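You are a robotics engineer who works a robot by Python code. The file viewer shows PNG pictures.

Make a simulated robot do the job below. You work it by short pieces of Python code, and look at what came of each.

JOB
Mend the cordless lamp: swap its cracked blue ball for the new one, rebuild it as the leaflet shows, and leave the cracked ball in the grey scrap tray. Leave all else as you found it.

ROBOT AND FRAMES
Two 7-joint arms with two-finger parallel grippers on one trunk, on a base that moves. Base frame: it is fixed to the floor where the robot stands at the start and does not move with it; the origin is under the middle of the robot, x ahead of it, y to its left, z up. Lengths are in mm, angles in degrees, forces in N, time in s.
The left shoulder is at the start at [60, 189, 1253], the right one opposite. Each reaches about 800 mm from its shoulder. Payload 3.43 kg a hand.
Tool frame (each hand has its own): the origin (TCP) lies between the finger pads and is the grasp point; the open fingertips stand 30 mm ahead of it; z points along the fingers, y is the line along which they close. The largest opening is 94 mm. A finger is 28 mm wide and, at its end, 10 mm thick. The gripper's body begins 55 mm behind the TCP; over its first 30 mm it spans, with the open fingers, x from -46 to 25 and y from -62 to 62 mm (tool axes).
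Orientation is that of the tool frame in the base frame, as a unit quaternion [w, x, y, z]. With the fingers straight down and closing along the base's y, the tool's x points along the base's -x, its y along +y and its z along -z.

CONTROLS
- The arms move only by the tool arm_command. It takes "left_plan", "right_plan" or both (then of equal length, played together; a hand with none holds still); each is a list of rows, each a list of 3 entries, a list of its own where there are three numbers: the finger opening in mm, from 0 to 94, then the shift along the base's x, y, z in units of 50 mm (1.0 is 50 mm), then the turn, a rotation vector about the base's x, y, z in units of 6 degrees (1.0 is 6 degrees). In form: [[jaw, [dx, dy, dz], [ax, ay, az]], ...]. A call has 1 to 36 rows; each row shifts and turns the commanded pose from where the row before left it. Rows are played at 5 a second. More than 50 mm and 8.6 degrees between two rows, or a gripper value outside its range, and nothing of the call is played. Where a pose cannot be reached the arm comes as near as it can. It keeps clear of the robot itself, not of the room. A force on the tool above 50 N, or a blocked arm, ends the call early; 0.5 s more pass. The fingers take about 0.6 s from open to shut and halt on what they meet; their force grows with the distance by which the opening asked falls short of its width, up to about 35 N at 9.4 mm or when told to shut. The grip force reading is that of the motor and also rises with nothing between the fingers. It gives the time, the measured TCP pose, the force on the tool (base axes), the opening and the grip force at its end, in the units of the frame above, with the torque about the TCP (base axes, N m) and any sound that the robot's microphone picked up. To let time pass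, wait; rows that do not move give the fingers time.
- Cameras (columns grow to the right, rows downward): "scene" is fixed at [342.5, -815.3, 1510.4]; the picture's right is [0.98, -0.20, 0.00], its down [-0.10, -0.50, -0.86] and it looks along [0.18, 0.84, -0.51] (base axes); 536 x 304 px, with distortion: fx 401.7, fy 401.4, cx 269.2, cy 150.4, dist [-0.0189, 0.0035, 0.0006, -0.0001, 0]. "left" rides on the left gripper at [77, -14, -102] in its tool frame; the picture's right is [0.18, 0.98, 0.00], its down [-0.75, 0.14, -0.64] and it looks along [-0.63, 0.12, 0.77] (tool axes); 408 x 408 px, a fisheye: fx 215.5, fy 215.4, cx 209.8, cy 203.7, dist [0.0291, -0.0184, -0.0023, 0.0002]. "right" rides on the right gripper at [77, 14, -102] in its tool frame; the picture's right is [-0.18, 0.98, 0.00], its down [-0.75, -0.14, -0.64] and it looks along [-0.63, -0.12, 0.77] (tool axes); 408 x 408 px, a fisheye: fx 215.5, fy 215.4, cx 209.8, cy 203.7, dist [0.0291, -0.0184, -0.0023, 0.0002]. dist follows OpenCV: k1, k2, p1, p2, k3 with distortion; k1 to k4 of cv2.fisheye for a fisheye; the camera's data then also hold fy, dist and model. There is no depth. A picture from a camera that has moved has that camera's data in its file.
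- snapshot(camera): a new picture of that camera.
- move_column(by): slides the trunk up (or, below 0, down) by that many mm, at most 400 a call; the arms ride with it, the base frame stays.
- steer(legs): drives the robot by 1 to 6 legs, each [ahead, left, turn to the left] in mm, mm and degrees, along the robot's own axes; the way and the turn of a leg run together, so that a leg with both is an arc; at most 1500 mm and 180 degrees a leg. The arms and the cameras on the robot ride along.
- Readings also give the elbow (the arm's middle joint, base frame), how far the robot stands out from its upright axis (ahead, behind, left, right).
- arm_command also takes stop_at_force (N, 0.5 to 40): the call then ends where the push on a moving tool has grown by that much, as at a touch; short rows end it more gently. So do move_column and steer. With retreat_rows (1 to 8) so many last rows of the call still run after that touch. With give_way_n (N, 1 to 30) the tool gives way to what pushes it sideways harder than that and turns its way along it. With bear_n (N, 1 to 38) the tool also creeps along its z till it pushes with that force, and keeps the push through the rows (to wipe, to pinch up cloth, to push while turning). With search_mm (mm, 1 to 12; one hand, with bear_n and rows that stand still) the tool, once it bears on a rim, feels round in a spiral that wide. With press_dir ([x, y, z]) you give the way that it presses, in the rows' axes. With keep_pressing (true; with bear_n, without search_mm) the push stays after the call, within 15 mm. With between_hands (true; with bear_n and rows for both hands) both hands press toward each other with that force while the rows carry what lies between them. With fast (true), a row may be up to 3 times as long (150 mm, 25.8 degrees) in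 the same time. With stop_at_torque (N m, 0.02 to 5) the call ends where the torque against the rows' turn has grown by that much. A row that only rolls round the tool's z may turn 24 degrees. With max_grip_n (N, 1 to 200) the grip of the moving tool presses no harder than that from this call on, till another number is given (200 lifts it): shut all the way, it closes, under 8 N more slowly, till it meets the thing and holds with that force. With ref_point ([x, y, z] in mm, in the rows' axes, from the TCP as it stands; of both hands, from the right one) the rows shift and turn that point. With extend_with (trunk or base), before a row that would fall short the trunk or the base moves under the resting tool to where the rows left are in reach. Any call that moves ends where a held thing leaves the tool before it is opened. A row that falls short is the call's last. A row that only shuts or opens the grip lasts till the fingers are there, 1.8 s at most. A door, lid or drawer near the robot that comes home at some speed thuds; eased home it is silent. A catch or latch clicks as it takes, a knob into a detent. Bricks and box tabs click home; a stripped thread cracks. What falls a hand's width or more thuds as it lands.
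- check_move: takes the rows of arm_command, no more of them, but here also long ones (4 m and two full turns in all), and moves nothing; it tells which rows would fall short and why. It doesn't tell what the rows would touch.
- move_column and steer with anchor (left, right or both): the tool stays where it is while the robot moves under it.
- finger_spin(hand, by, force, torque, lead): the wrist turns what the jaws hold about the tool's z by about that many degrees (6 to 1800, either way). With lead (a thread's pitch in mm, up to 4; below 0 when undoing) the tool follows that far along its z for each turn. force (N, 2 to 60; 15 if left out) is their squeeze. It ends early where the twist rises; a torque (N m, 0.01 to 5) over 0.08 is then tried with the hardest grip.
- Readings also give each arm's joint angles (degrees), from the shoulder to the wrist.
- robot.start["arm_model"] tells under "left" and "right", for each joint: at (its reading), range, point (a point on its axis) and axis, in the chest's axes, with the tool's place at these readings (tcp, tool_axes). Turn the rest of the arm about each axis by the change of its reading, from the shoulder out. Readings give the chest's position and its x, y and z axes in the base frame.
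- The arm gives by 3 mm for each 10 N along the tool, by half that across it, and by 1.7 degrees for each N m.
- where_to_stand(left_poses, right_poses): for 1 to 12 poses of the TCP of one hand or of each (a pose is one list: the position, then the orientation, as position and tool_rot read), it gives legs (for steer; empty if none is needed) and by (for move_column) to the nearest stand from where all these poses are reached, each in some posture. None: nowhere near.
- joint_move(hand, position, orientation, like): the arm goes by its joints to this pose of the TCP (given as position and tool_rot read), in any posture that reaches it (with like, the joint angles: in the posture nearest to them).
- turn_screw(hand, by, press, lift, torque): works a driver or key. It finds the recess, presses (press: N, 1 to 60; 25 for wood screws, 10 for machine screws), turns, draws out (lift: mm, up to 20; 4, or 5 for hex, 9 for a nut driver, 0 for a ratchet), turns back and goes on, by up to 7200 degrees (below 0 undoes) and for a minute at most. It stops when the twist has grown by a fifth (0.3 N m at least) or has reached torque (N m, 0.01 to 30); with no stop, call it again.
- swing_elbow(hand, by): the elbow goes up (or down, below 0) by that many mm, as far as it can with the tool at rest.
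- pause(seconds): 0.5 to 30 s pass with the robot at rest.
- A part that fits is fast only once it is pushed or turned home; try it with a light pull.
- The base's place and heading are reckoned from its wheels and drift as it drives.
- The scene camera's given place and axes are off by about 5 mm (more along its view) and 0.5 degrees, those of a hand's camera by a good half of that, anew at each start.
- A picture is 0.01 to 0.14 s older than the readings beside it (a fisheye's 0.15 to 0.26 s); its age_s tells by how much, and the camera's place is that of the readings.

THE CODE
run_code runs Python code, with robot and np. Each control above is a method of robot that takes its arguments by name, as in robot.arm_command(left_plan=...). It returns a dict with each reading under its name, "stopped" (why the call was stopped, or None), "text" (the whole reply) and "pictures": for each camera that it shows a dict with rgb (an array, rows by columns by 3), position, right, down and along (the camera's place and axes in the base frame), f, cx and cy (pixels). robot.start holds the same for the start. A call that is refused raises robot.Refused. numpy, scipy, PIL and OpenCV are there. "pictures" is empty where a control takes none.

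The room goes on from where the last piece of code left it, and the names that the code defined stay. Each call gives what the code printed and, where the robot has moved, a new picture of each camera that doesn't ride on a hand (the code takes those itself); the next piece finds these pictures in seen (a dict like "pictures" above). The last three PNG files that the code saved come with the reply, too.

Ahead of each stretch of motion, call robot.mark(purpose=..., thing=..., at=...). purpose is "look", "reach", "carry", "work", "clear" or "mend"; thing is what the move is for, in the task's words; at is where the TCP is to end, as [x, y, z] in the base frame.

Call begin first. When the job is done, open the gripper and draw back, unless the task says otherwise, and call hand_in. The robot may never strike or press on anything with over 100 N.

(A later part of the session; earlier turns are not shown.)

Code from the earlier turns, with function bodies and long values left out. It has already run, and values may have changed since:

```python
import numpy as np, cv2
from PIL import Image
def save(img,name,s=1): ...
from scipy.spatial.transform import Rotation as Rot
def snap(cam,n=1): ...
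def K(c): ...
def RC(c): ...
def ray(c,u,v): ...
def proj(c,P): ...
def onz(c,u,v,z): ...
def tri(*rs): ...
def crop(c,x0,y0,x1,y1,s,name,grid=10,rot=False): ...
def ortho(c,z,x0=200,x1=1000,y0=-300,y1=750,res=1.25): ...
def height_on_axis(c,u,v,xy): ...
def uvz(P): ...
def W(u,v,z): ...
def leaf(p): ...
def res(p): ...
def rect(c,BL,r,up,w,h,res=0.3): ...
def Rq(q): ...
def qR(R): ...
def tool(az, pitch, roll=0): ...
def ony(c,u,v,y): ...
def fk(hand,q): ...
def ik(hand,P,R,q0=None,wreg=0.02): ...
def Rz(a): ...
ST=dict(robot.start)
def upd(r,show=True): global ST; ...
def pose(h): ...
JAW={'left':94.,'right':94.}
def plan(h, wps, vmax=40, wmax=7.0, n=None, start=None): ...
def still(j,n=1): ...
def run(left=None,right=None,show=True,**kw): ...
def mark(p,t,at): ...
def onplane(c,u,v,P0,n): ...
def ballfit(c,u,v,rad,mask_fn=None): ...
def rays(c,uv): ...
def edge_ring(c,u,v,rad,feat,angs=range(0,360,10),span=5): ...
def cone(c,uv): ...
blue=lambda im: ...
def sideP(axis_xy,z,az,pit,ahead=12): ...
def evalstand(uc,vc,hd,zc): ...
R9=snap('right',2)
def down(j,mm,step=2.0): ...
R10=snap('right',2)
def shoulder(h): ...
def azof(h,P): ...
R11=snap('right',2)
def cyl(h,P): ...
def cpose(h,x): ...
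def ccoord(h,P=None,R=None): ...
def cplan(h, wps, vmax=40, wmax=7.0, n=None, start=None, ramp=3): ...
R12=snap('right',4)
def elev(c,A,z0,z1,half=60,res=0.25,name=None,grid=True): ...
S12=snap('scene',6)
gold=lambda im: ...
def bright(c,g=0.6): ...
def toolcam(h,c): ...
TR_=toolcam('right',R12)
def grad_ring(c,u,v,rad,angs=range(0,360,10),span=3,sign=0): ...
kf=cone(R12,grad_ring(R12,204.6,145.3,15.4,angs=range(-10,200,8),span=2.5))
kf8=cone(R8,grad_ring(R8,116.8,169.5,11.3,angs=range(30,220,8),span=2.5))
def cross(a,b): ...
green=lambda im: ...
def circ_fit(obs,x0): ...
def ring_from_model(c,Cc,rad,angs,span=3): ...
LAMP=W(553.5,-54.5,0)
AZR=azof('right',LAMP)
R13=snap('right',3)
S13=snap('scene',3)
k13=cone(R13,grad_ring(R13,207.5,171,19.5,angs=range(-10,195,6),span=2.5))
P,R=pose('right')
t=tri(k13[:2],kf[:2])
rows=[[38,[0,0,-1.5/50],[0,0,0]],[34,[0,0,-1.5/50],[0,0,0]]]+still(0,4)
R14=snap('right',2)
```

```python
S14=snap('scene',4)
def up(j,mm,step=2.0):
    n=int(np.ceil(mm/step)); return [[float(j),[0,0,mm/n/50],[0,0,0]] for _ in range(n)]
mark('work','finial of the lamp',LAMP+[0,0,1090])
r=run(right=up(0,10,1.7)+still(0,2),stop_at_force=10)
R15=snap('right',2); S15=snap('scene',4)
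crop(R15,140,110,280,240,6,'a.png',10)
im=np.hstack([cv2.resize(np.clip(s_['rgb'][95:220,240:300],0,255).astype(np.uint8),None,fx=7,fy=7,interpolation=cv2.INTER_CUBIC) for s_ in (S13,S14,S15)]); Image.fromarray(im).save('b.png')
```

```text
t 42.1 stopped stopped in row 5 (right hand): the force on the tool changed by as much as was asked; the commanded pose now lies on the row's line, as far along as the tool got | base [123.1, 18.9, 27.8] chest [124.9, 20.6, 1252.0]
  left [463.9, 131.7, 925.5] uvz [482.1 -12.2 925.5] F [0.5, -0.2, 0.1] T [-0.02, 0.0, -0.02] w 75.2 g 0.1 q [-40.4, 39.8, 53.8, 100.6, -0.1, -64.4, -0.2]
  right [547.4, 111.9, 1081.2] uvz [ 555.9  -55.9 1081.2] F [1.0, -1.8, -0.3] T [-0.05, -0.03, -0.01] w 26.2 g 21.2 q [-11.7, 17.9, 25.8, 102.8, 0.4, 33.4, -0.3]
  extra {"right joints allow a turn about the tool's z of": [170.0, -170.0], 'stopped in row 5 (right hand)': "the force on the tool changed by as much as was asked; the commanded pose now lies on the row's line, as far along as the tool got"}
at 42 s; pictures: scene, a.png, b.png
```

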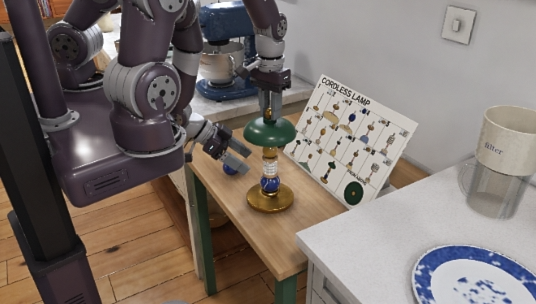

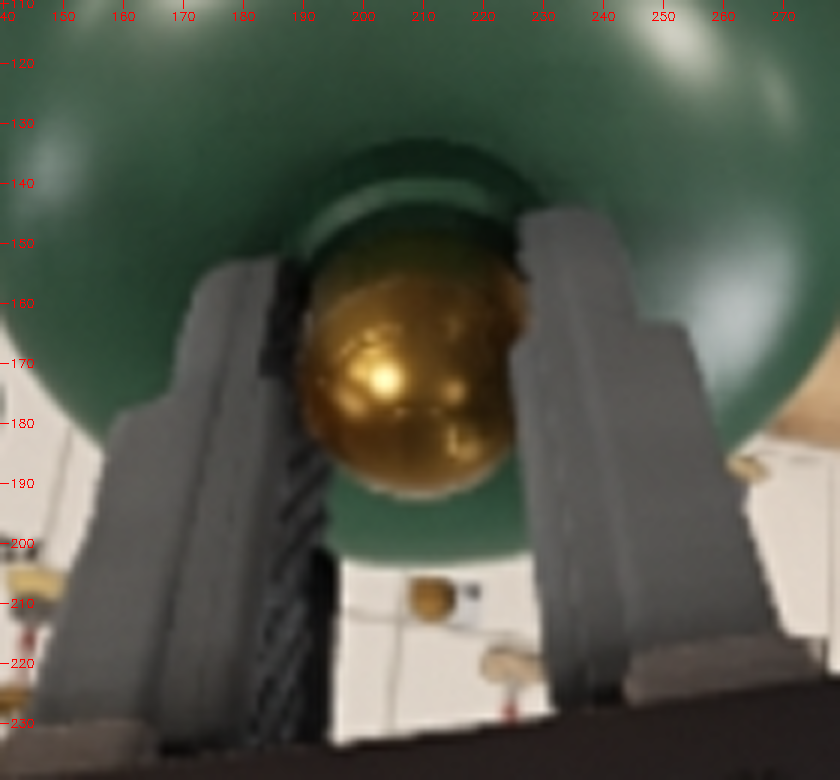

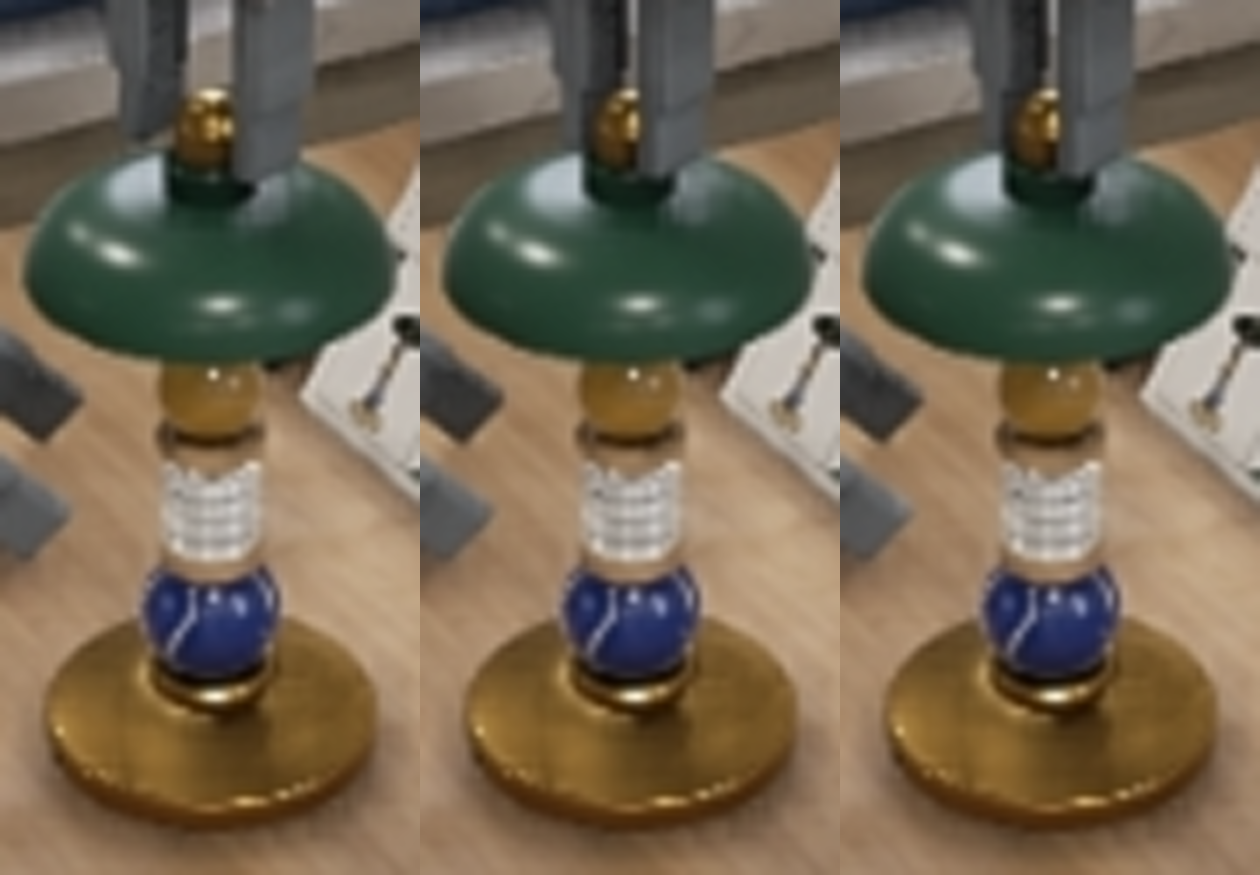

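```python
for n,c in (('R12',R12),('R13',R13),('R14',R14),('R15',R15)): print(n,uvz(c['position']),c['position'],c['along'],c['right'])
for n,c in (('R9',R9),('R10',R10),('R11',R11)): print(n,uvz(c['position']),c['along'])
P,R=pose('right'); print((R.T@(R15['position']-P)).round(1),ST['right_tool_rot'])
C=np.array(ST['chest position']); A=np.array(ST['chest axes']).T; p,Rr,_,_=fk('right',ST['right_joint angles']); print('fk',uvz(C+A@p))
print(r['text'])
```

```text
R12 [ 472.4  -67.8 1232.6] [ 471.2   75.8 1232.6] [ 0.5583  0.3192 -0.7658] [-0.4988  0.8667 -0.0025]
R13 [ 477.9  -71.6 1180.7] [ 477.6   73.8 1180.7] [ 0.5599  0.315  -0.7664] [-0.4832  0.8755  0.0069]
R14 [ 477.3  -72.1 1181.9] [ 477.2   73.1 1181.9] [ 0.5608  0.3139 -0.7661] [-0.4843  0.8749  0.004 ]
R15 [ 477.4  -72.  1182. ] [ 477.2   73.2 1182. ] [ 0.5606  0.3135 -0.7665] [-0.484   0.875   0.0039]
R9 [430.6 116.1 921.2] [ 0.5837  0.2632 -0.7681]
R10 [432.7 116.5 914.8] [ 0.584   0.2627 -0.7681]
R11 [430.6 115.2 915.1] [ 0.5832  0.2634 -0.7683]
[  78.8   15.3 -100.7] [-0.001, -0.338, 0.941, 0.002]
fk [ 551.9  -55.4 1082.6]
time_s: 42.1
left_position: [463.9, 131.7, 925.5]
left_tool_rot: [0.42, 0.103, 0.9, -0.047]
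left_wrist_force: [0.5, -0.2, 0.1]
left_wrist_torque: [-0.02, 0.0, -0.02]
left_grip_width: 75.2
left_finger_force: 0.1
left_joint angles: [-40.4, 39.8, 53.8, 100.6, -0.1, -64.4, -0.2]
left_elbow: [337.6, 161.1, 1329.3]
right_position: [547.4, 111.9, 1081.2]
right_tool_rot: [-0.001, -0.338, 0.941, 0.002]
right_wrist_force: [1.0, -1.8, -0.3]
right_wrist_torque: [-0.05, -0.03, -0.01]
right_grip_width: 26.2
right_finger_force: 21.2
right_joint angles: [-11.7, 17.9, 25.8, 102.8, 0.4, 33.4, -0.3]
right_elbow: [404.8, -4.2, 1494.6]
right joints allow a turn about the tool's z of: [170.0, -170.0]
trunk travel left (down, up): [-823.0, 167.0]
robot x, y, heading: [123.1, 18.9, 27.8]
stands out: [465.0, 263.0, 280.0, 267.0]
chest position: [124.9, 20.6, 1252.0]
chest axes: [[0.8843, 0.4669, -0.0017], [-0.4669, 0.8843, 0.0009], [0.0019, 0.0, 1.0]]
stopped in row 5 (right hand): the force on the tool changed by as much as was asked; the commanded pose now lies on the row's line, as far along as the tool got
at 42 s; pictures: none, as the robot has not moved
```

```python
CMD={h:pose(h) for h in('left','right')}
CMD['left']=cpose('left',[383.0,-12.6,925.3,40,0])
CMD['right']=(W(554,-55.8,1081.3),tool(AZR,90))
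RES={'left':[],'right':[]}
def apply(P,R,rows):
    for j,d,a in rows: P=P+50*np.array(d); R=Rot.from_rotvec(np.radians(6*np.array(a))).as_matrix()@R
    return P,R
def off(h): return np.mean(RES[h],0) if RES[h] else np.zeros(3)
def go(left=None,right=None,free=True,**kw):
    r=run(left,right,show=False,**kw)
    for h,rows in(('left',left),('right',right)):
        if not rows: continue
        P,R=apply(*CMD[h],rows); Pm,Rm=pose(h)
        if r['stopped'] or 'bear_n' in kw: P=np.array([P[0],P[1],Pm[2]-off(h)[2]])
        elif free: RES[h].append(Pm-P)
        CMD[h]=(P,R)
        print(f"t{r['time_s']} {h} cmd uvz",uvz(P),'cyl',ccoord(h,P,R).round(1),'read-cmd',(Pm-P).round(1),'ang',np.degrees(Rot.from_matrix(Rm@R.T).as_rotvec()).round(1),'F',r.get(h+'_mean force',r[h+'_wrist_force']),'T',r[h+'_wrist_torque'],'w',r[h+'_grip_width'],'g',r[h+'_finger_force'],'q',r[h+'_joint angles'],'trunk',r['chest position'][2])
    ex={k:v for k,v in r.items() if k not in robot.start and k!='pictures' and 'joints allow' not in k and 'mean force' not in k}
    if r['stopped'] or ex: print('  STOP',r['stopped'],ex)
    return r
def CP(h,wps,**k): return cplan(h,wps,start=CMD[h],**k)
def LP(h,wps,**k): return plan(h,wps,start=CMD[h],**k)
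RL,PHL=cyl('left',LAMP); print(RL,PHL)
rows=CP('left',[(RL-32,PHL,880,40,0,75,25),(RL-30,PHL,835,40,0,75)],vmax=25)
mark('reach',"lamp's foot",cpose('left',[RL-30,PHL,827,40,0])[0])
print(robot.check_move(left_plan=rows)['text'])
go(left=rows)
L16=snap('left',3); crop(L16,60,20,360,260,4,'a.png',20)
```

```text
467.2295910999852 -12.694980507348737
every row is in reach
t43.9 left cmd uvz [527.5 -39.5 835. ] cyl [437.2 -12.7 835.   40.    0. ] read-cmd [ 0.1  0.1 -0.3] ang [ 0.1 -0.3 -0.1] F [0.1, 0.5, -0.2] T [-0.01, 0.02, 0.03] w 75.2 g 0.1 q [-40.7, 62.0, 47.6, 77.6, 0.2, -57.4, -0.2] trunk 1251.9
at 44 s; pictures: scene, a.png
```

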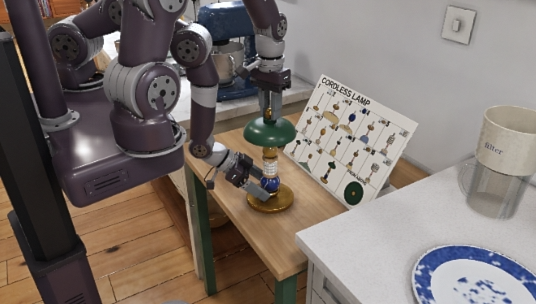

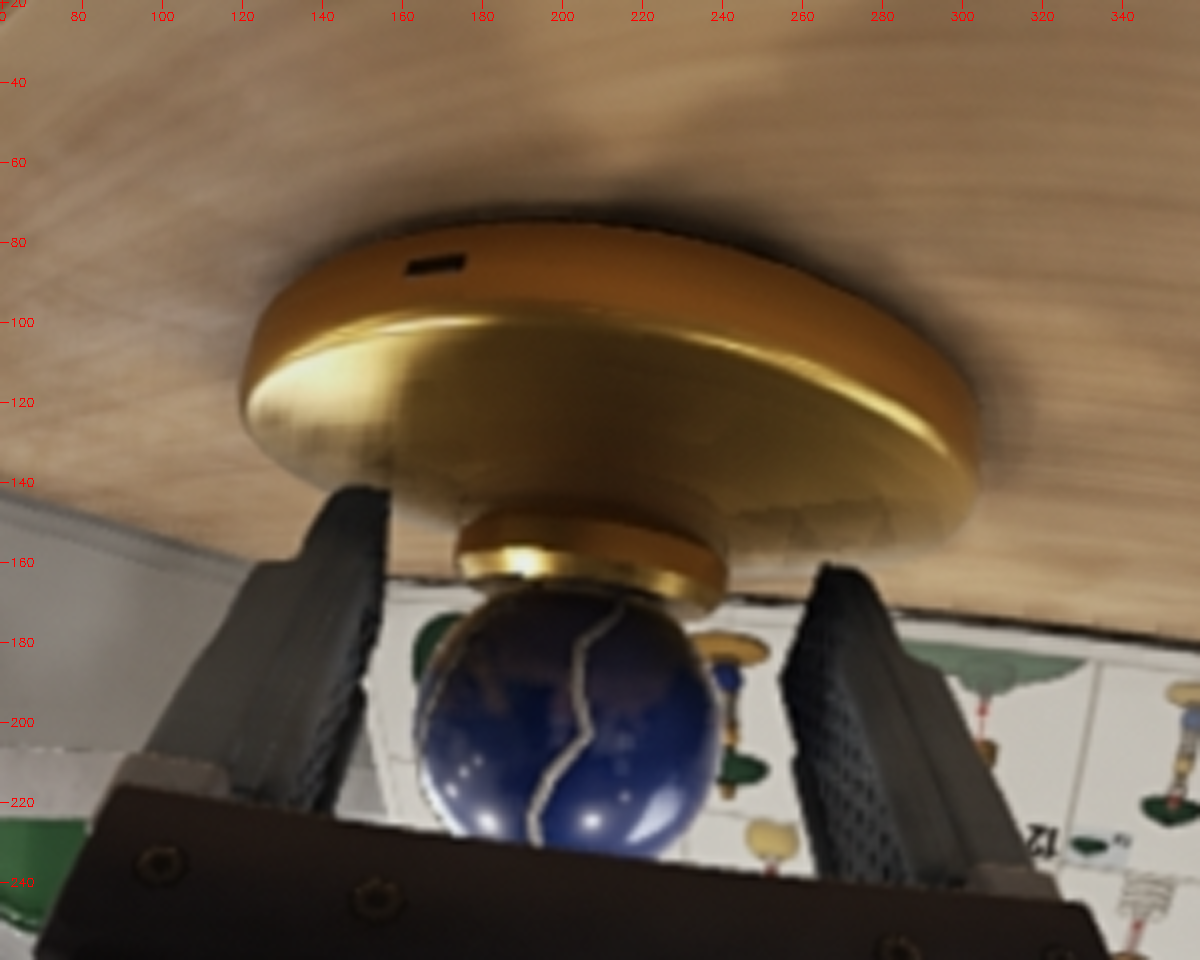

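```python
mark('work',"lamp's foot",cpose('left',[RL-30,PHL,827,40,0])[0])
try:
    r=go(left=still(75,5),bear_n=20,press_dir=[0,0,-1],keep_pressing=True)
except robot.Refused as e: print('refused',e)
L17=snap('left',3); crop(L17,60,20,360,260,4,'a.png',20); print(ST['right_wrist_force'])
```

```text
t45.1 left cmd uvz [527.5 -39.5 832.4] cyl [437.2 -12.7 832.4  40.    0. ] read-cmd [-0.4 -1.7 -0.3] ang [-0.4 -0.9 -0.2] F [-1.31, -0.56, 16.61] T [-0.22, -0.17, -0.06] w 75.7 g 2.4 q [-40.5, 63.2, 47.5, 76.5, -0.2, -58.3, 0.1] trunk 1251.1
  STOP None {'left_still pressing with': 20}
[5.6, -0.2, -0.6]
at 45 s; pictures: scene, a.png
```

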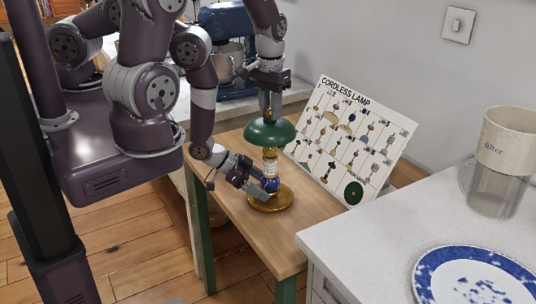

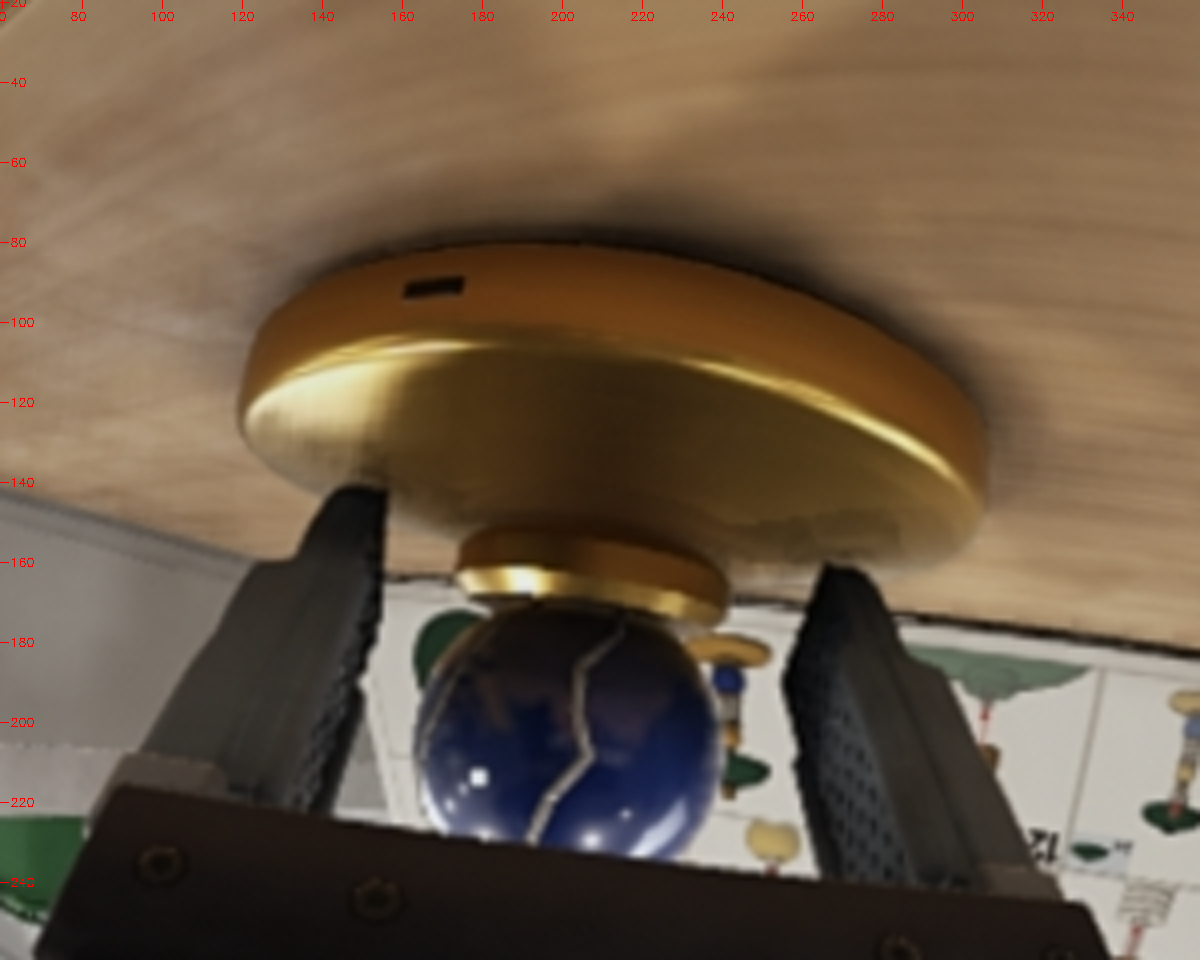

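```python
mark('work','finial of the lamp',LAMP+[0,0,1097])
r=go(right=up(0,16,1.6)+still(0,2),free=False,stop_at_force=18,max_grip_n=35)
print(ST['left_wrist_force'],[k for k in r if k not in robot.start])
R18=snap('right',2); S18=snap('scene',4)
crop(R18,140,110,280,240,6,'a.png',10)
def strip(ss,name,box=(240,85,300,220),s=7):
    x0,y0,x1,y1=box; Image.fromarray(np.hstack([cv2.resize(np.clip(q['rgb'][y0:y1,x0:x1],0,255).astype(np.uint8),None,fx=s,fy=s,interpolation=cv2.INTER_CUBIC) for q in ss])).save(name)
strip((S15,S18),'b.png')
```

```text
t46.8 right cmd uvz [ 554.   -55.8 1081.3] cyl [ 3.6270e+02  3.9400e+01  1.0813e+03  9.0000e+01 -3.0000e-01] read-cmd [1.8 0.4 0. ] ang [ 0.3 -0.1 -0.3] F [6.1, -0.4, -2.1] T [-0.02, -0.07, -0.06] w 25.9 g 33.9 q [-11.6, 17.9, 25.9, 102.8, 0.3, 33.2, -0.2] trunk 1251.3
  STOP stopped in row 6 (right hand): the force on the tool changed by as much as was asked; the commanded pose now lies on the row's line, as far along as the tool got {'left_still pressing with': 20, 'stopped in row 6 (right hand)': "the force on the tool changed by as much as was asked; the commanded pose now lies on the row's line, as far along as the tool got"}
[-2.7, -0.8, 20.2] ['left_still pressing with', "right joints allow a turn about the tool's z of", 'stopped in row 6 (right hand)']
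at 47 s; pictures: scene, a.png, b.png
```

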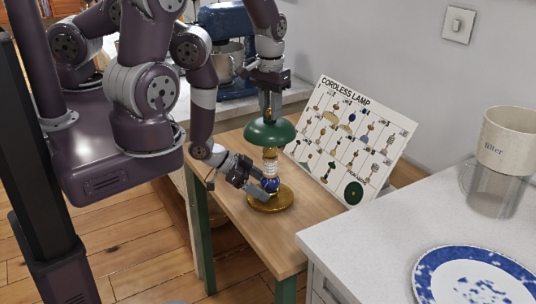

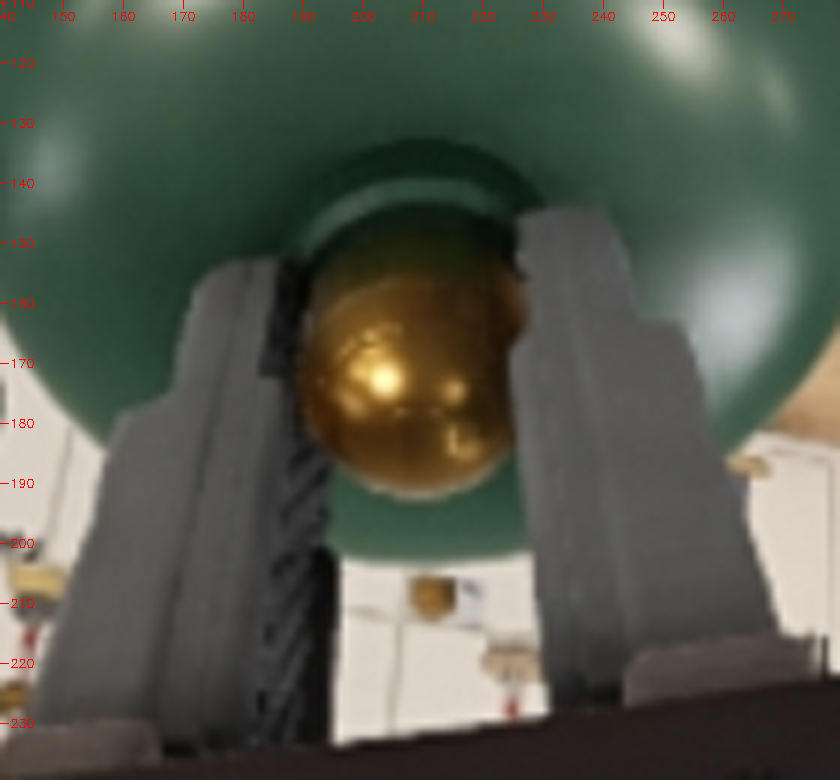

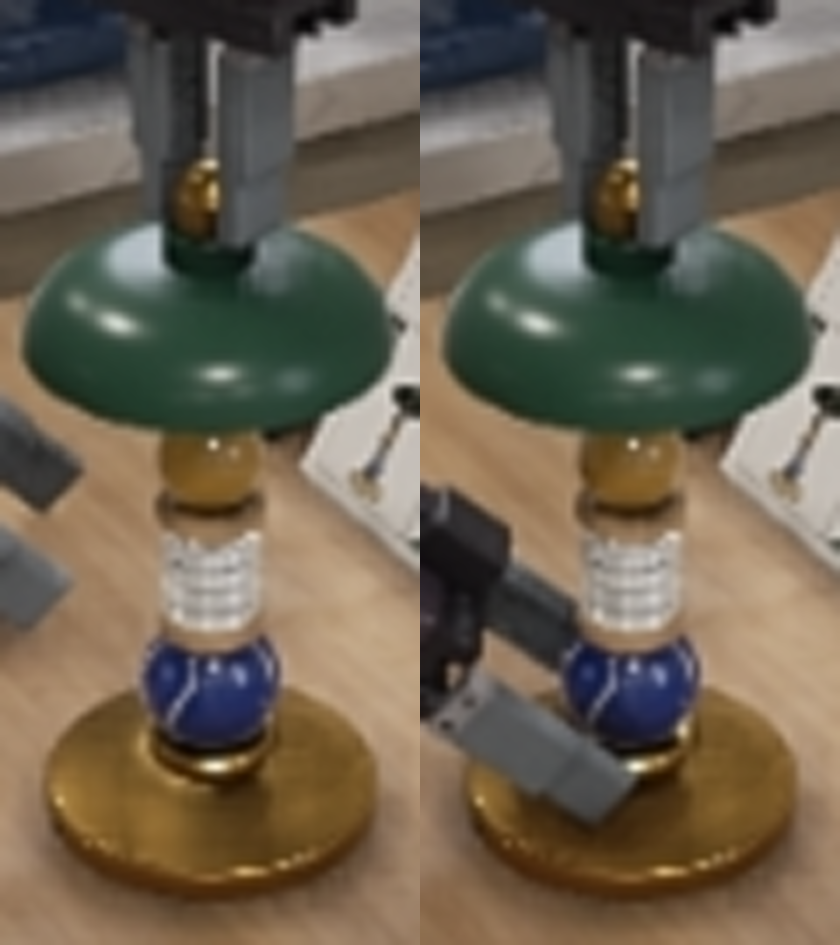

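```python
mark('work','finial of the lamp',LAMP+[0,0,1081])
rows=[[0,[0.5/50,0,0],[0,0,a/6]] for a in (3,5,7)]+[[0,[0,0,0.02/50],[0,0,a/6]] for a in (8,8,8,8,8,5)]
r=go(right=rows,free=False,stop_at_torque=0.6)
print(ST['left_wrist_force'],ST['left_wrist_torque'])
L19=snap('left',2); R19=snap('right',2)
crop(L19,60,20,360,260,3,'a.png',20); crop(R19,140,110,280,240,6,'b.png',10)
```

```text
t48.9 right cmd uvz [ 555.4  -56.2 1081.4] cyl [ 363.9   39.2 1081.4   90.   -60.4] read-cmd [-2.6  0.9 -0.3] ang [0.1 0.2 0.1] F [0.3, 0.7, -1.0] T [0.04, -0.03, -0.04] w 25.8 g 33.9 q [-11.6, 18.1, 26.0, 102.2, 0.5, 33.8, -60.7] trunk 1250.8
  STOP None {'left_still pressing with': 20}
[-1.0, 0.5, 21.1] [-0.21, -0.22, -0.03]
at 49 s; pictures: scene, a.png, b.png
```

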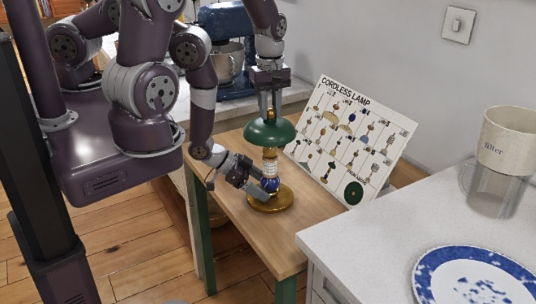

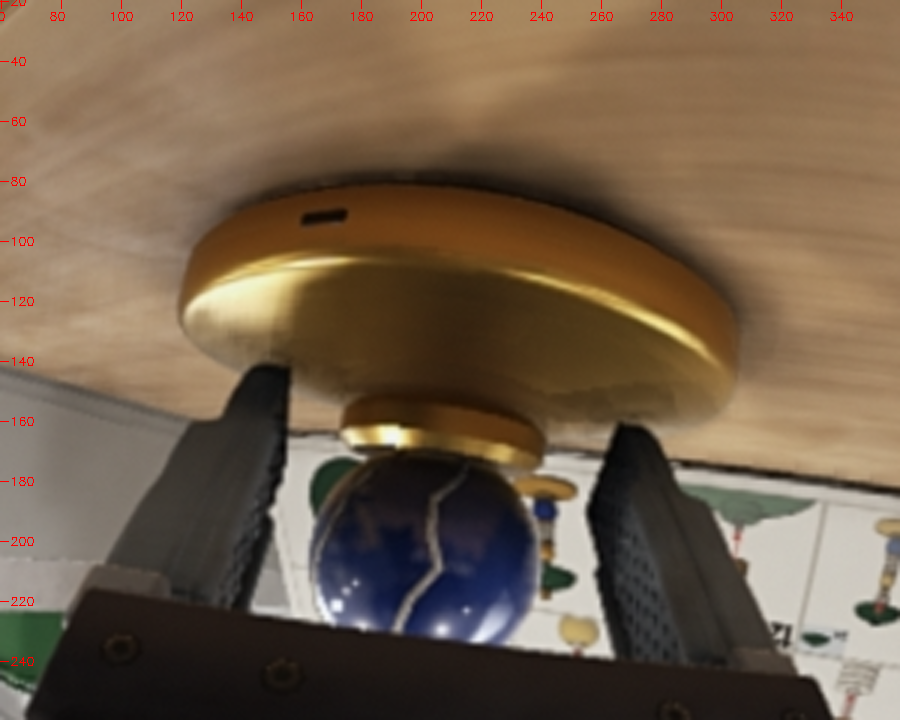

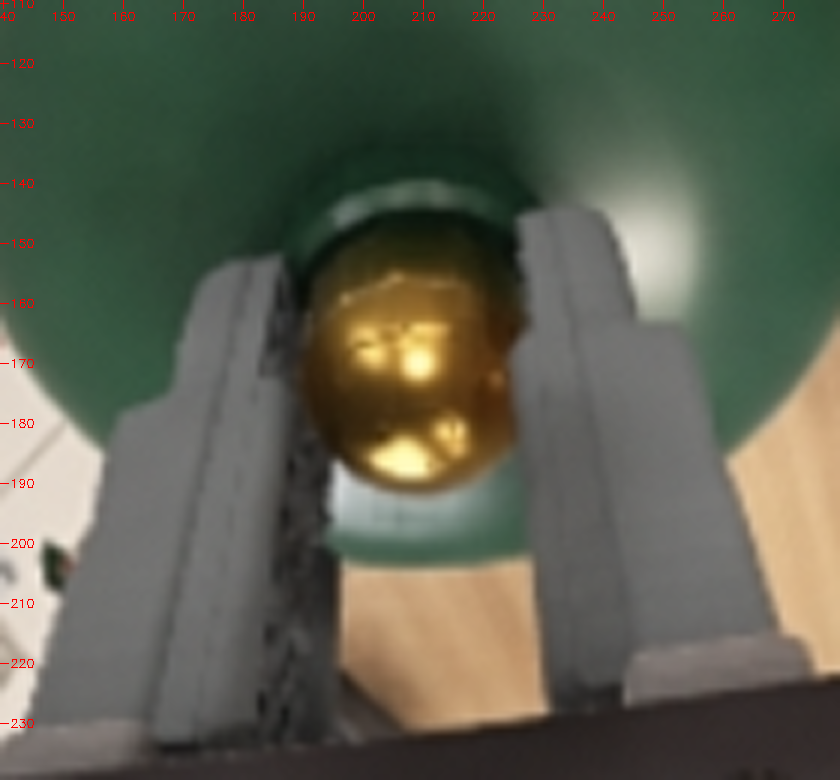

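```python
r=robot.finger_spin(hand='right',by=-1080,force=20,lead=-1.25)
upd(r); print(r['text'][-700:])
R20=snap('right',2); S20=snap('scene',4)
crop(R20,140,110,280,240,6,'a.png',10); strip((S18,S20),'b.png')
```

```text
t 116.0 stopped None | base [123.1, 18.9, 27.8] chest [123.8, 19.3, 1250.8]
  left [514.8, 118.0, 830.8] uvz [526.6 -40.4 830.8] F [-0.7, -0.4, 21.0] T [-0.16, -0.19, -0.03] w 75.7 g 2.3 q [-40.6, 63.3, 47.5, 76.4, -0.1, -58.3, 0.0]
  right [543.8, 111.6, 1085.8] uvz [ 552.4  -55.2 1085.8] F [0.8, -0.3, 0.1] T [0.03, 0.0, 0.03] w 40.9 g 0.1 q [-12.0, 15.6, 29.3, 100.1, -1.2, 35.1, -149.1]
  extra {'left_mean force': [-1.95, -0.16, 20.55], 'left_still pressing with': 20, 'right_mean force': [0.11, 0.22, 0.0], 'fingers rolled': -990.0, 'strokes': 7}
, 47.5, 76.4, -0.1, -58.3, 0.0]
left_elbow: [359.7, 154.4, 1233.1]
right_position: [543.8, 111.6, 1085.8]
right_tool_rot: [0.006, 0.996, 0.086, 0.002]
right_wrist_force: [0.8, -0.3, 0.1]
right_mean force: [0.11, 0.22, 0.0]
right_wrist_torque: [0.03, 0.0, 0.03]
right_grip_width: 40.9
right_finger_force: 0.1
right_joint angles: [-12.0, 15.6, 29.3, 100.1, -1.2, 35.1, -149.1]
right_elbow: [400.6, -7.2, 1489.8]
trunk travel left (down, up): [-823.0, 167.0]
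robot x, y, heading: [123.1, 18.9, 27.8]
stands out: [511.0, 263.0, 281.0, 267.0]
chest position: [123.8, 19.3, 1250.8]
chest axes: [[0.8843, 0.4669, 0.0002], [-0.4669, 0.8843, 0.0001], [-0.0001, -0.0002, 1.0]]
fingers rolled: -990.0
strokes: 7
at 116 s; pictures: scene, a.png, b.png
```

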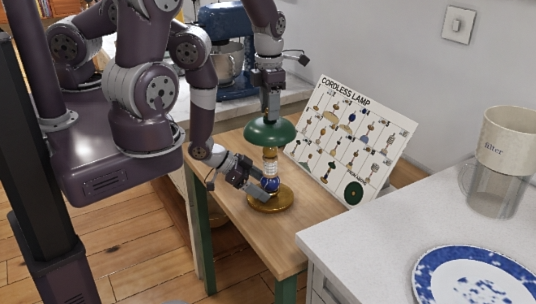

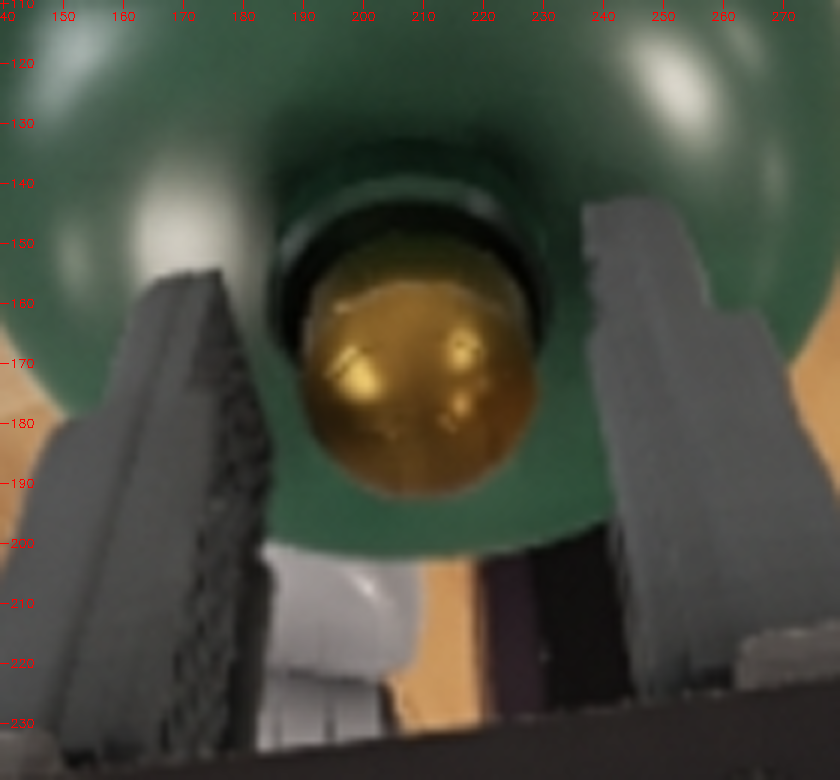

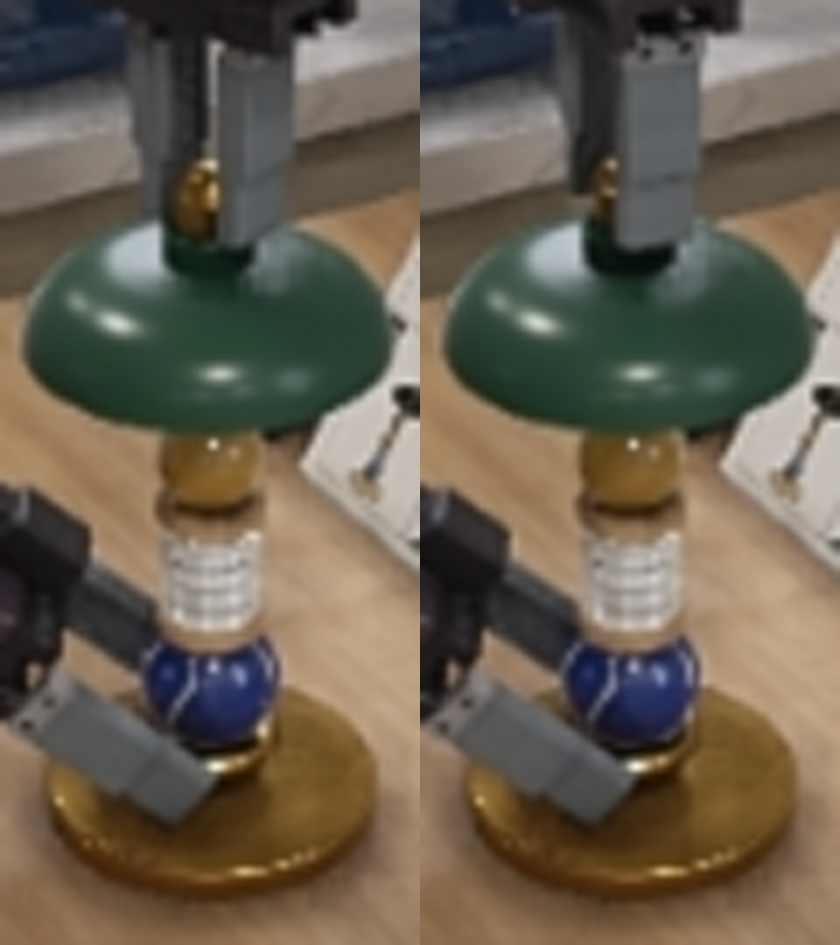

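```python
S20=snap('scene',8)
strip((S12,S18,S20),'a.png',(255,98,285,128),16)
R20=snap('right',6)
strip((bright(R13,.55),bright(R20,.55)),'b.png',(170,120,245,205),9)
for nm,c in (('R13',R13),('R20',R20)):
    cc=dict(TR_); cc['rgb']=c['rgb']; k=cone(cc,grad_ring(cc,207.5 if nm=='R13' else 209.3,171 if nm=='R13' else 172.7,19.5,angs=range(-10,195,6),span=2.5)); print(nm,np.degrees(k[2]),(k[0]+k[1]*13.4/np.sin(k[2])).round(1))
```

```text
R13 5.1668762094188505 [ 1.1 -1.9 25.5]
R20 5.274229404126495 [ 1.9 -0.4 22.7]
at 116 s; pictures: a.png, b.png
```

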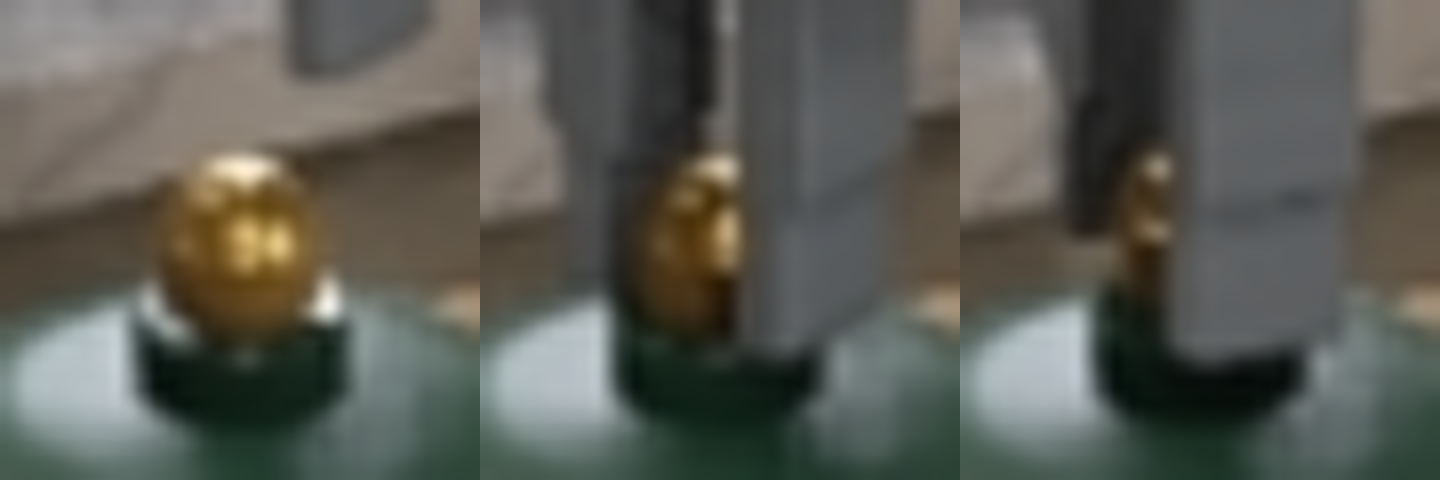

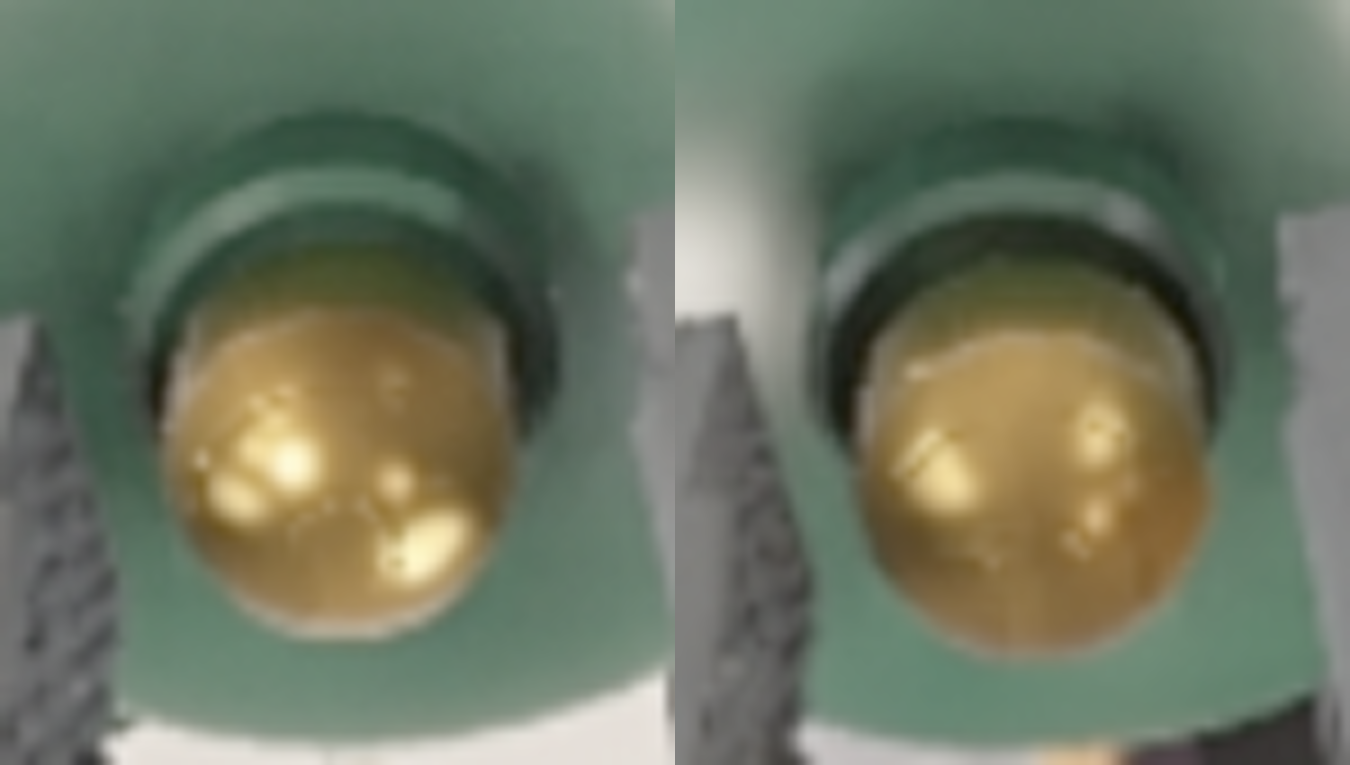

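```python
import time; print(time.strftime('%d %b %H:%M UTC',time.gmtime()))
r=robot.finger_spin(hand='right',by=-1440,force=20,lead=-1.5)
upd(r); print(r['text'][-300:])
R21=snap('right',3); S21=snap('scene',6)
strip((S18,S20,S21),'a.png',(255,93,285,128),14); strip((bright(R20,.55),bright(R21,.55)),'b.png',(170,120,245,205),8)
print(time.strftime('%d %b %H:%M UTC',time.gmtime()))
```

```text
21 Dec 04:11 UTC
t 155.1 stopped it has come off its thread and is still held | base [123.1, 18.9, 27.8] chest [123.8, 19.3, 1250.8]
  left [514.8, 118.0, 830.8] uvz [526.6 -40.4 830.8] F [-1.7, -0.2, 19.6] T [-0.12, -0.18, 0.0] w 75.7 g 2.8 q [-40.6, 63.3, 47.5, 76.4, -0.1, -58.3, 0.0]
  right [545.5, 110.8, 1091.6] uvz [ 553.8  -56.4 1091.6] F [-0.3, 0.0, -0.1] T [0.03, 0.03, 0.01] w 25.9 g 20.1 q [-11.6, 14.5, 29.2, 100.4, -0.4, 35.5, -150.1]
  extra {'left_still pressing with': 20, 'fingers rolled': -540.0, 'strokes': 4}
]
robot x, y, heading: [123.1, 18.9, 27.8]
stands out: [510.0, 263.0, 281.0, 266.0]
chest position: [123.8, 19.3, 1250.8]
chest axes: [[0.8843, 0.4669, 0.0002], [-0.4669, 0.8843, 0.0001], [-0.0001, -0.0002, 1.0]]
fingers rolled: -540.0
strokes: 4
stopped: it has come off its thread and is still held
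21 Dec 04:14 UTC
at 155 s; pictures: scene, a.png, b.png
```

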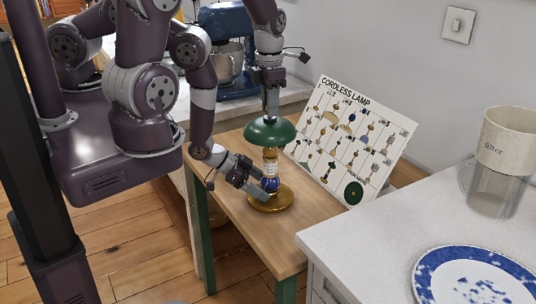

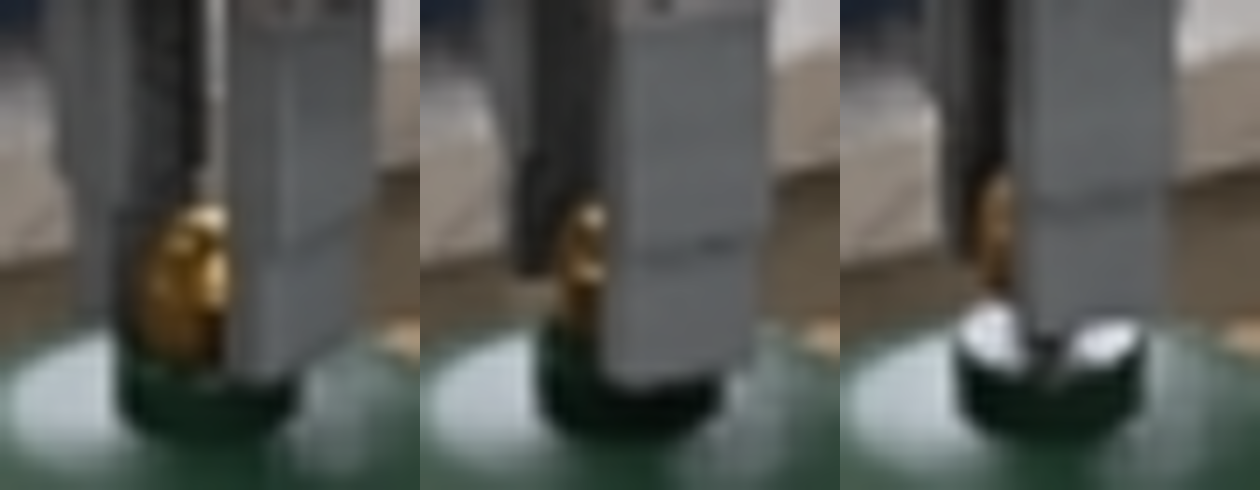

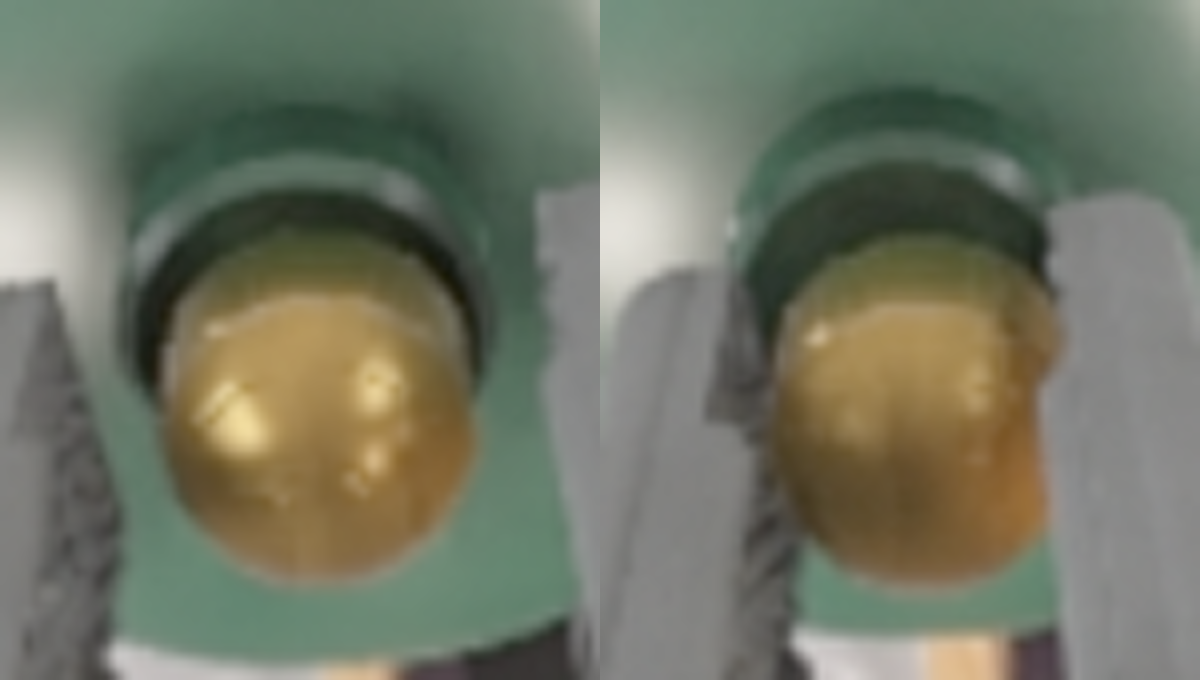

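```python
Pm,Rm=pose('right'); c=ccoord('right'); print(c)
P0=W(553.6,-55.6,1091.3); RR,PHR=cyl('right',P0); ROLL=float(c[4])
CMD['right']=cpose('right',[RR,PHR,1091.3,90,ROLL]); JAW['right']=0
FIN=W(505,-212,0); rf,pf=cyl('right',FIN)
mark('carry','finial of the lamp',FIN+[0,0,815])
rows=CP('right',[(RR,PHR,1118,90,ROLL,0,12),(rf,pf,1105,90,ROLL,0,50),(rf,pf,823,90,ROLL,0)],vmax=40)
print(len(rows),rf,pf,robot.check_move(right_plan=rows)['text'])
go(right=rows)
R22=snap('right',2); S22=snap('scene',6)
crop(R22,0,0,408,408,2.5,'a.png',20); strip((S21,S22),'b.png',(250,98,290,135),14)
```

```text
[ 362.30013568   39.31742289 1091.6          89.6213796  -150.66784269]
14 287.7847132951594 13.365360591722627 every row is in reach
t158.4 right cmd uvz [ 505. -212.  823.] cyl [ 287.8   13.4  823.    90.  -150.7] read-cmd [-0.3 -0.5  0.2] ang [-0.1 -0.6 -0. ] F [0.0, 0.6, 0.1] T [-0.02, -0.03, 0.0] w 25.8 g 34.5 q [14.3, 36.1, 64.2, 78.0, -8.1, 1.2, -142.6] trunk 1230.8
  STOP None {'left_still pressing with': 20}
at 158 s; pictures: scene, a.png, b.png
```

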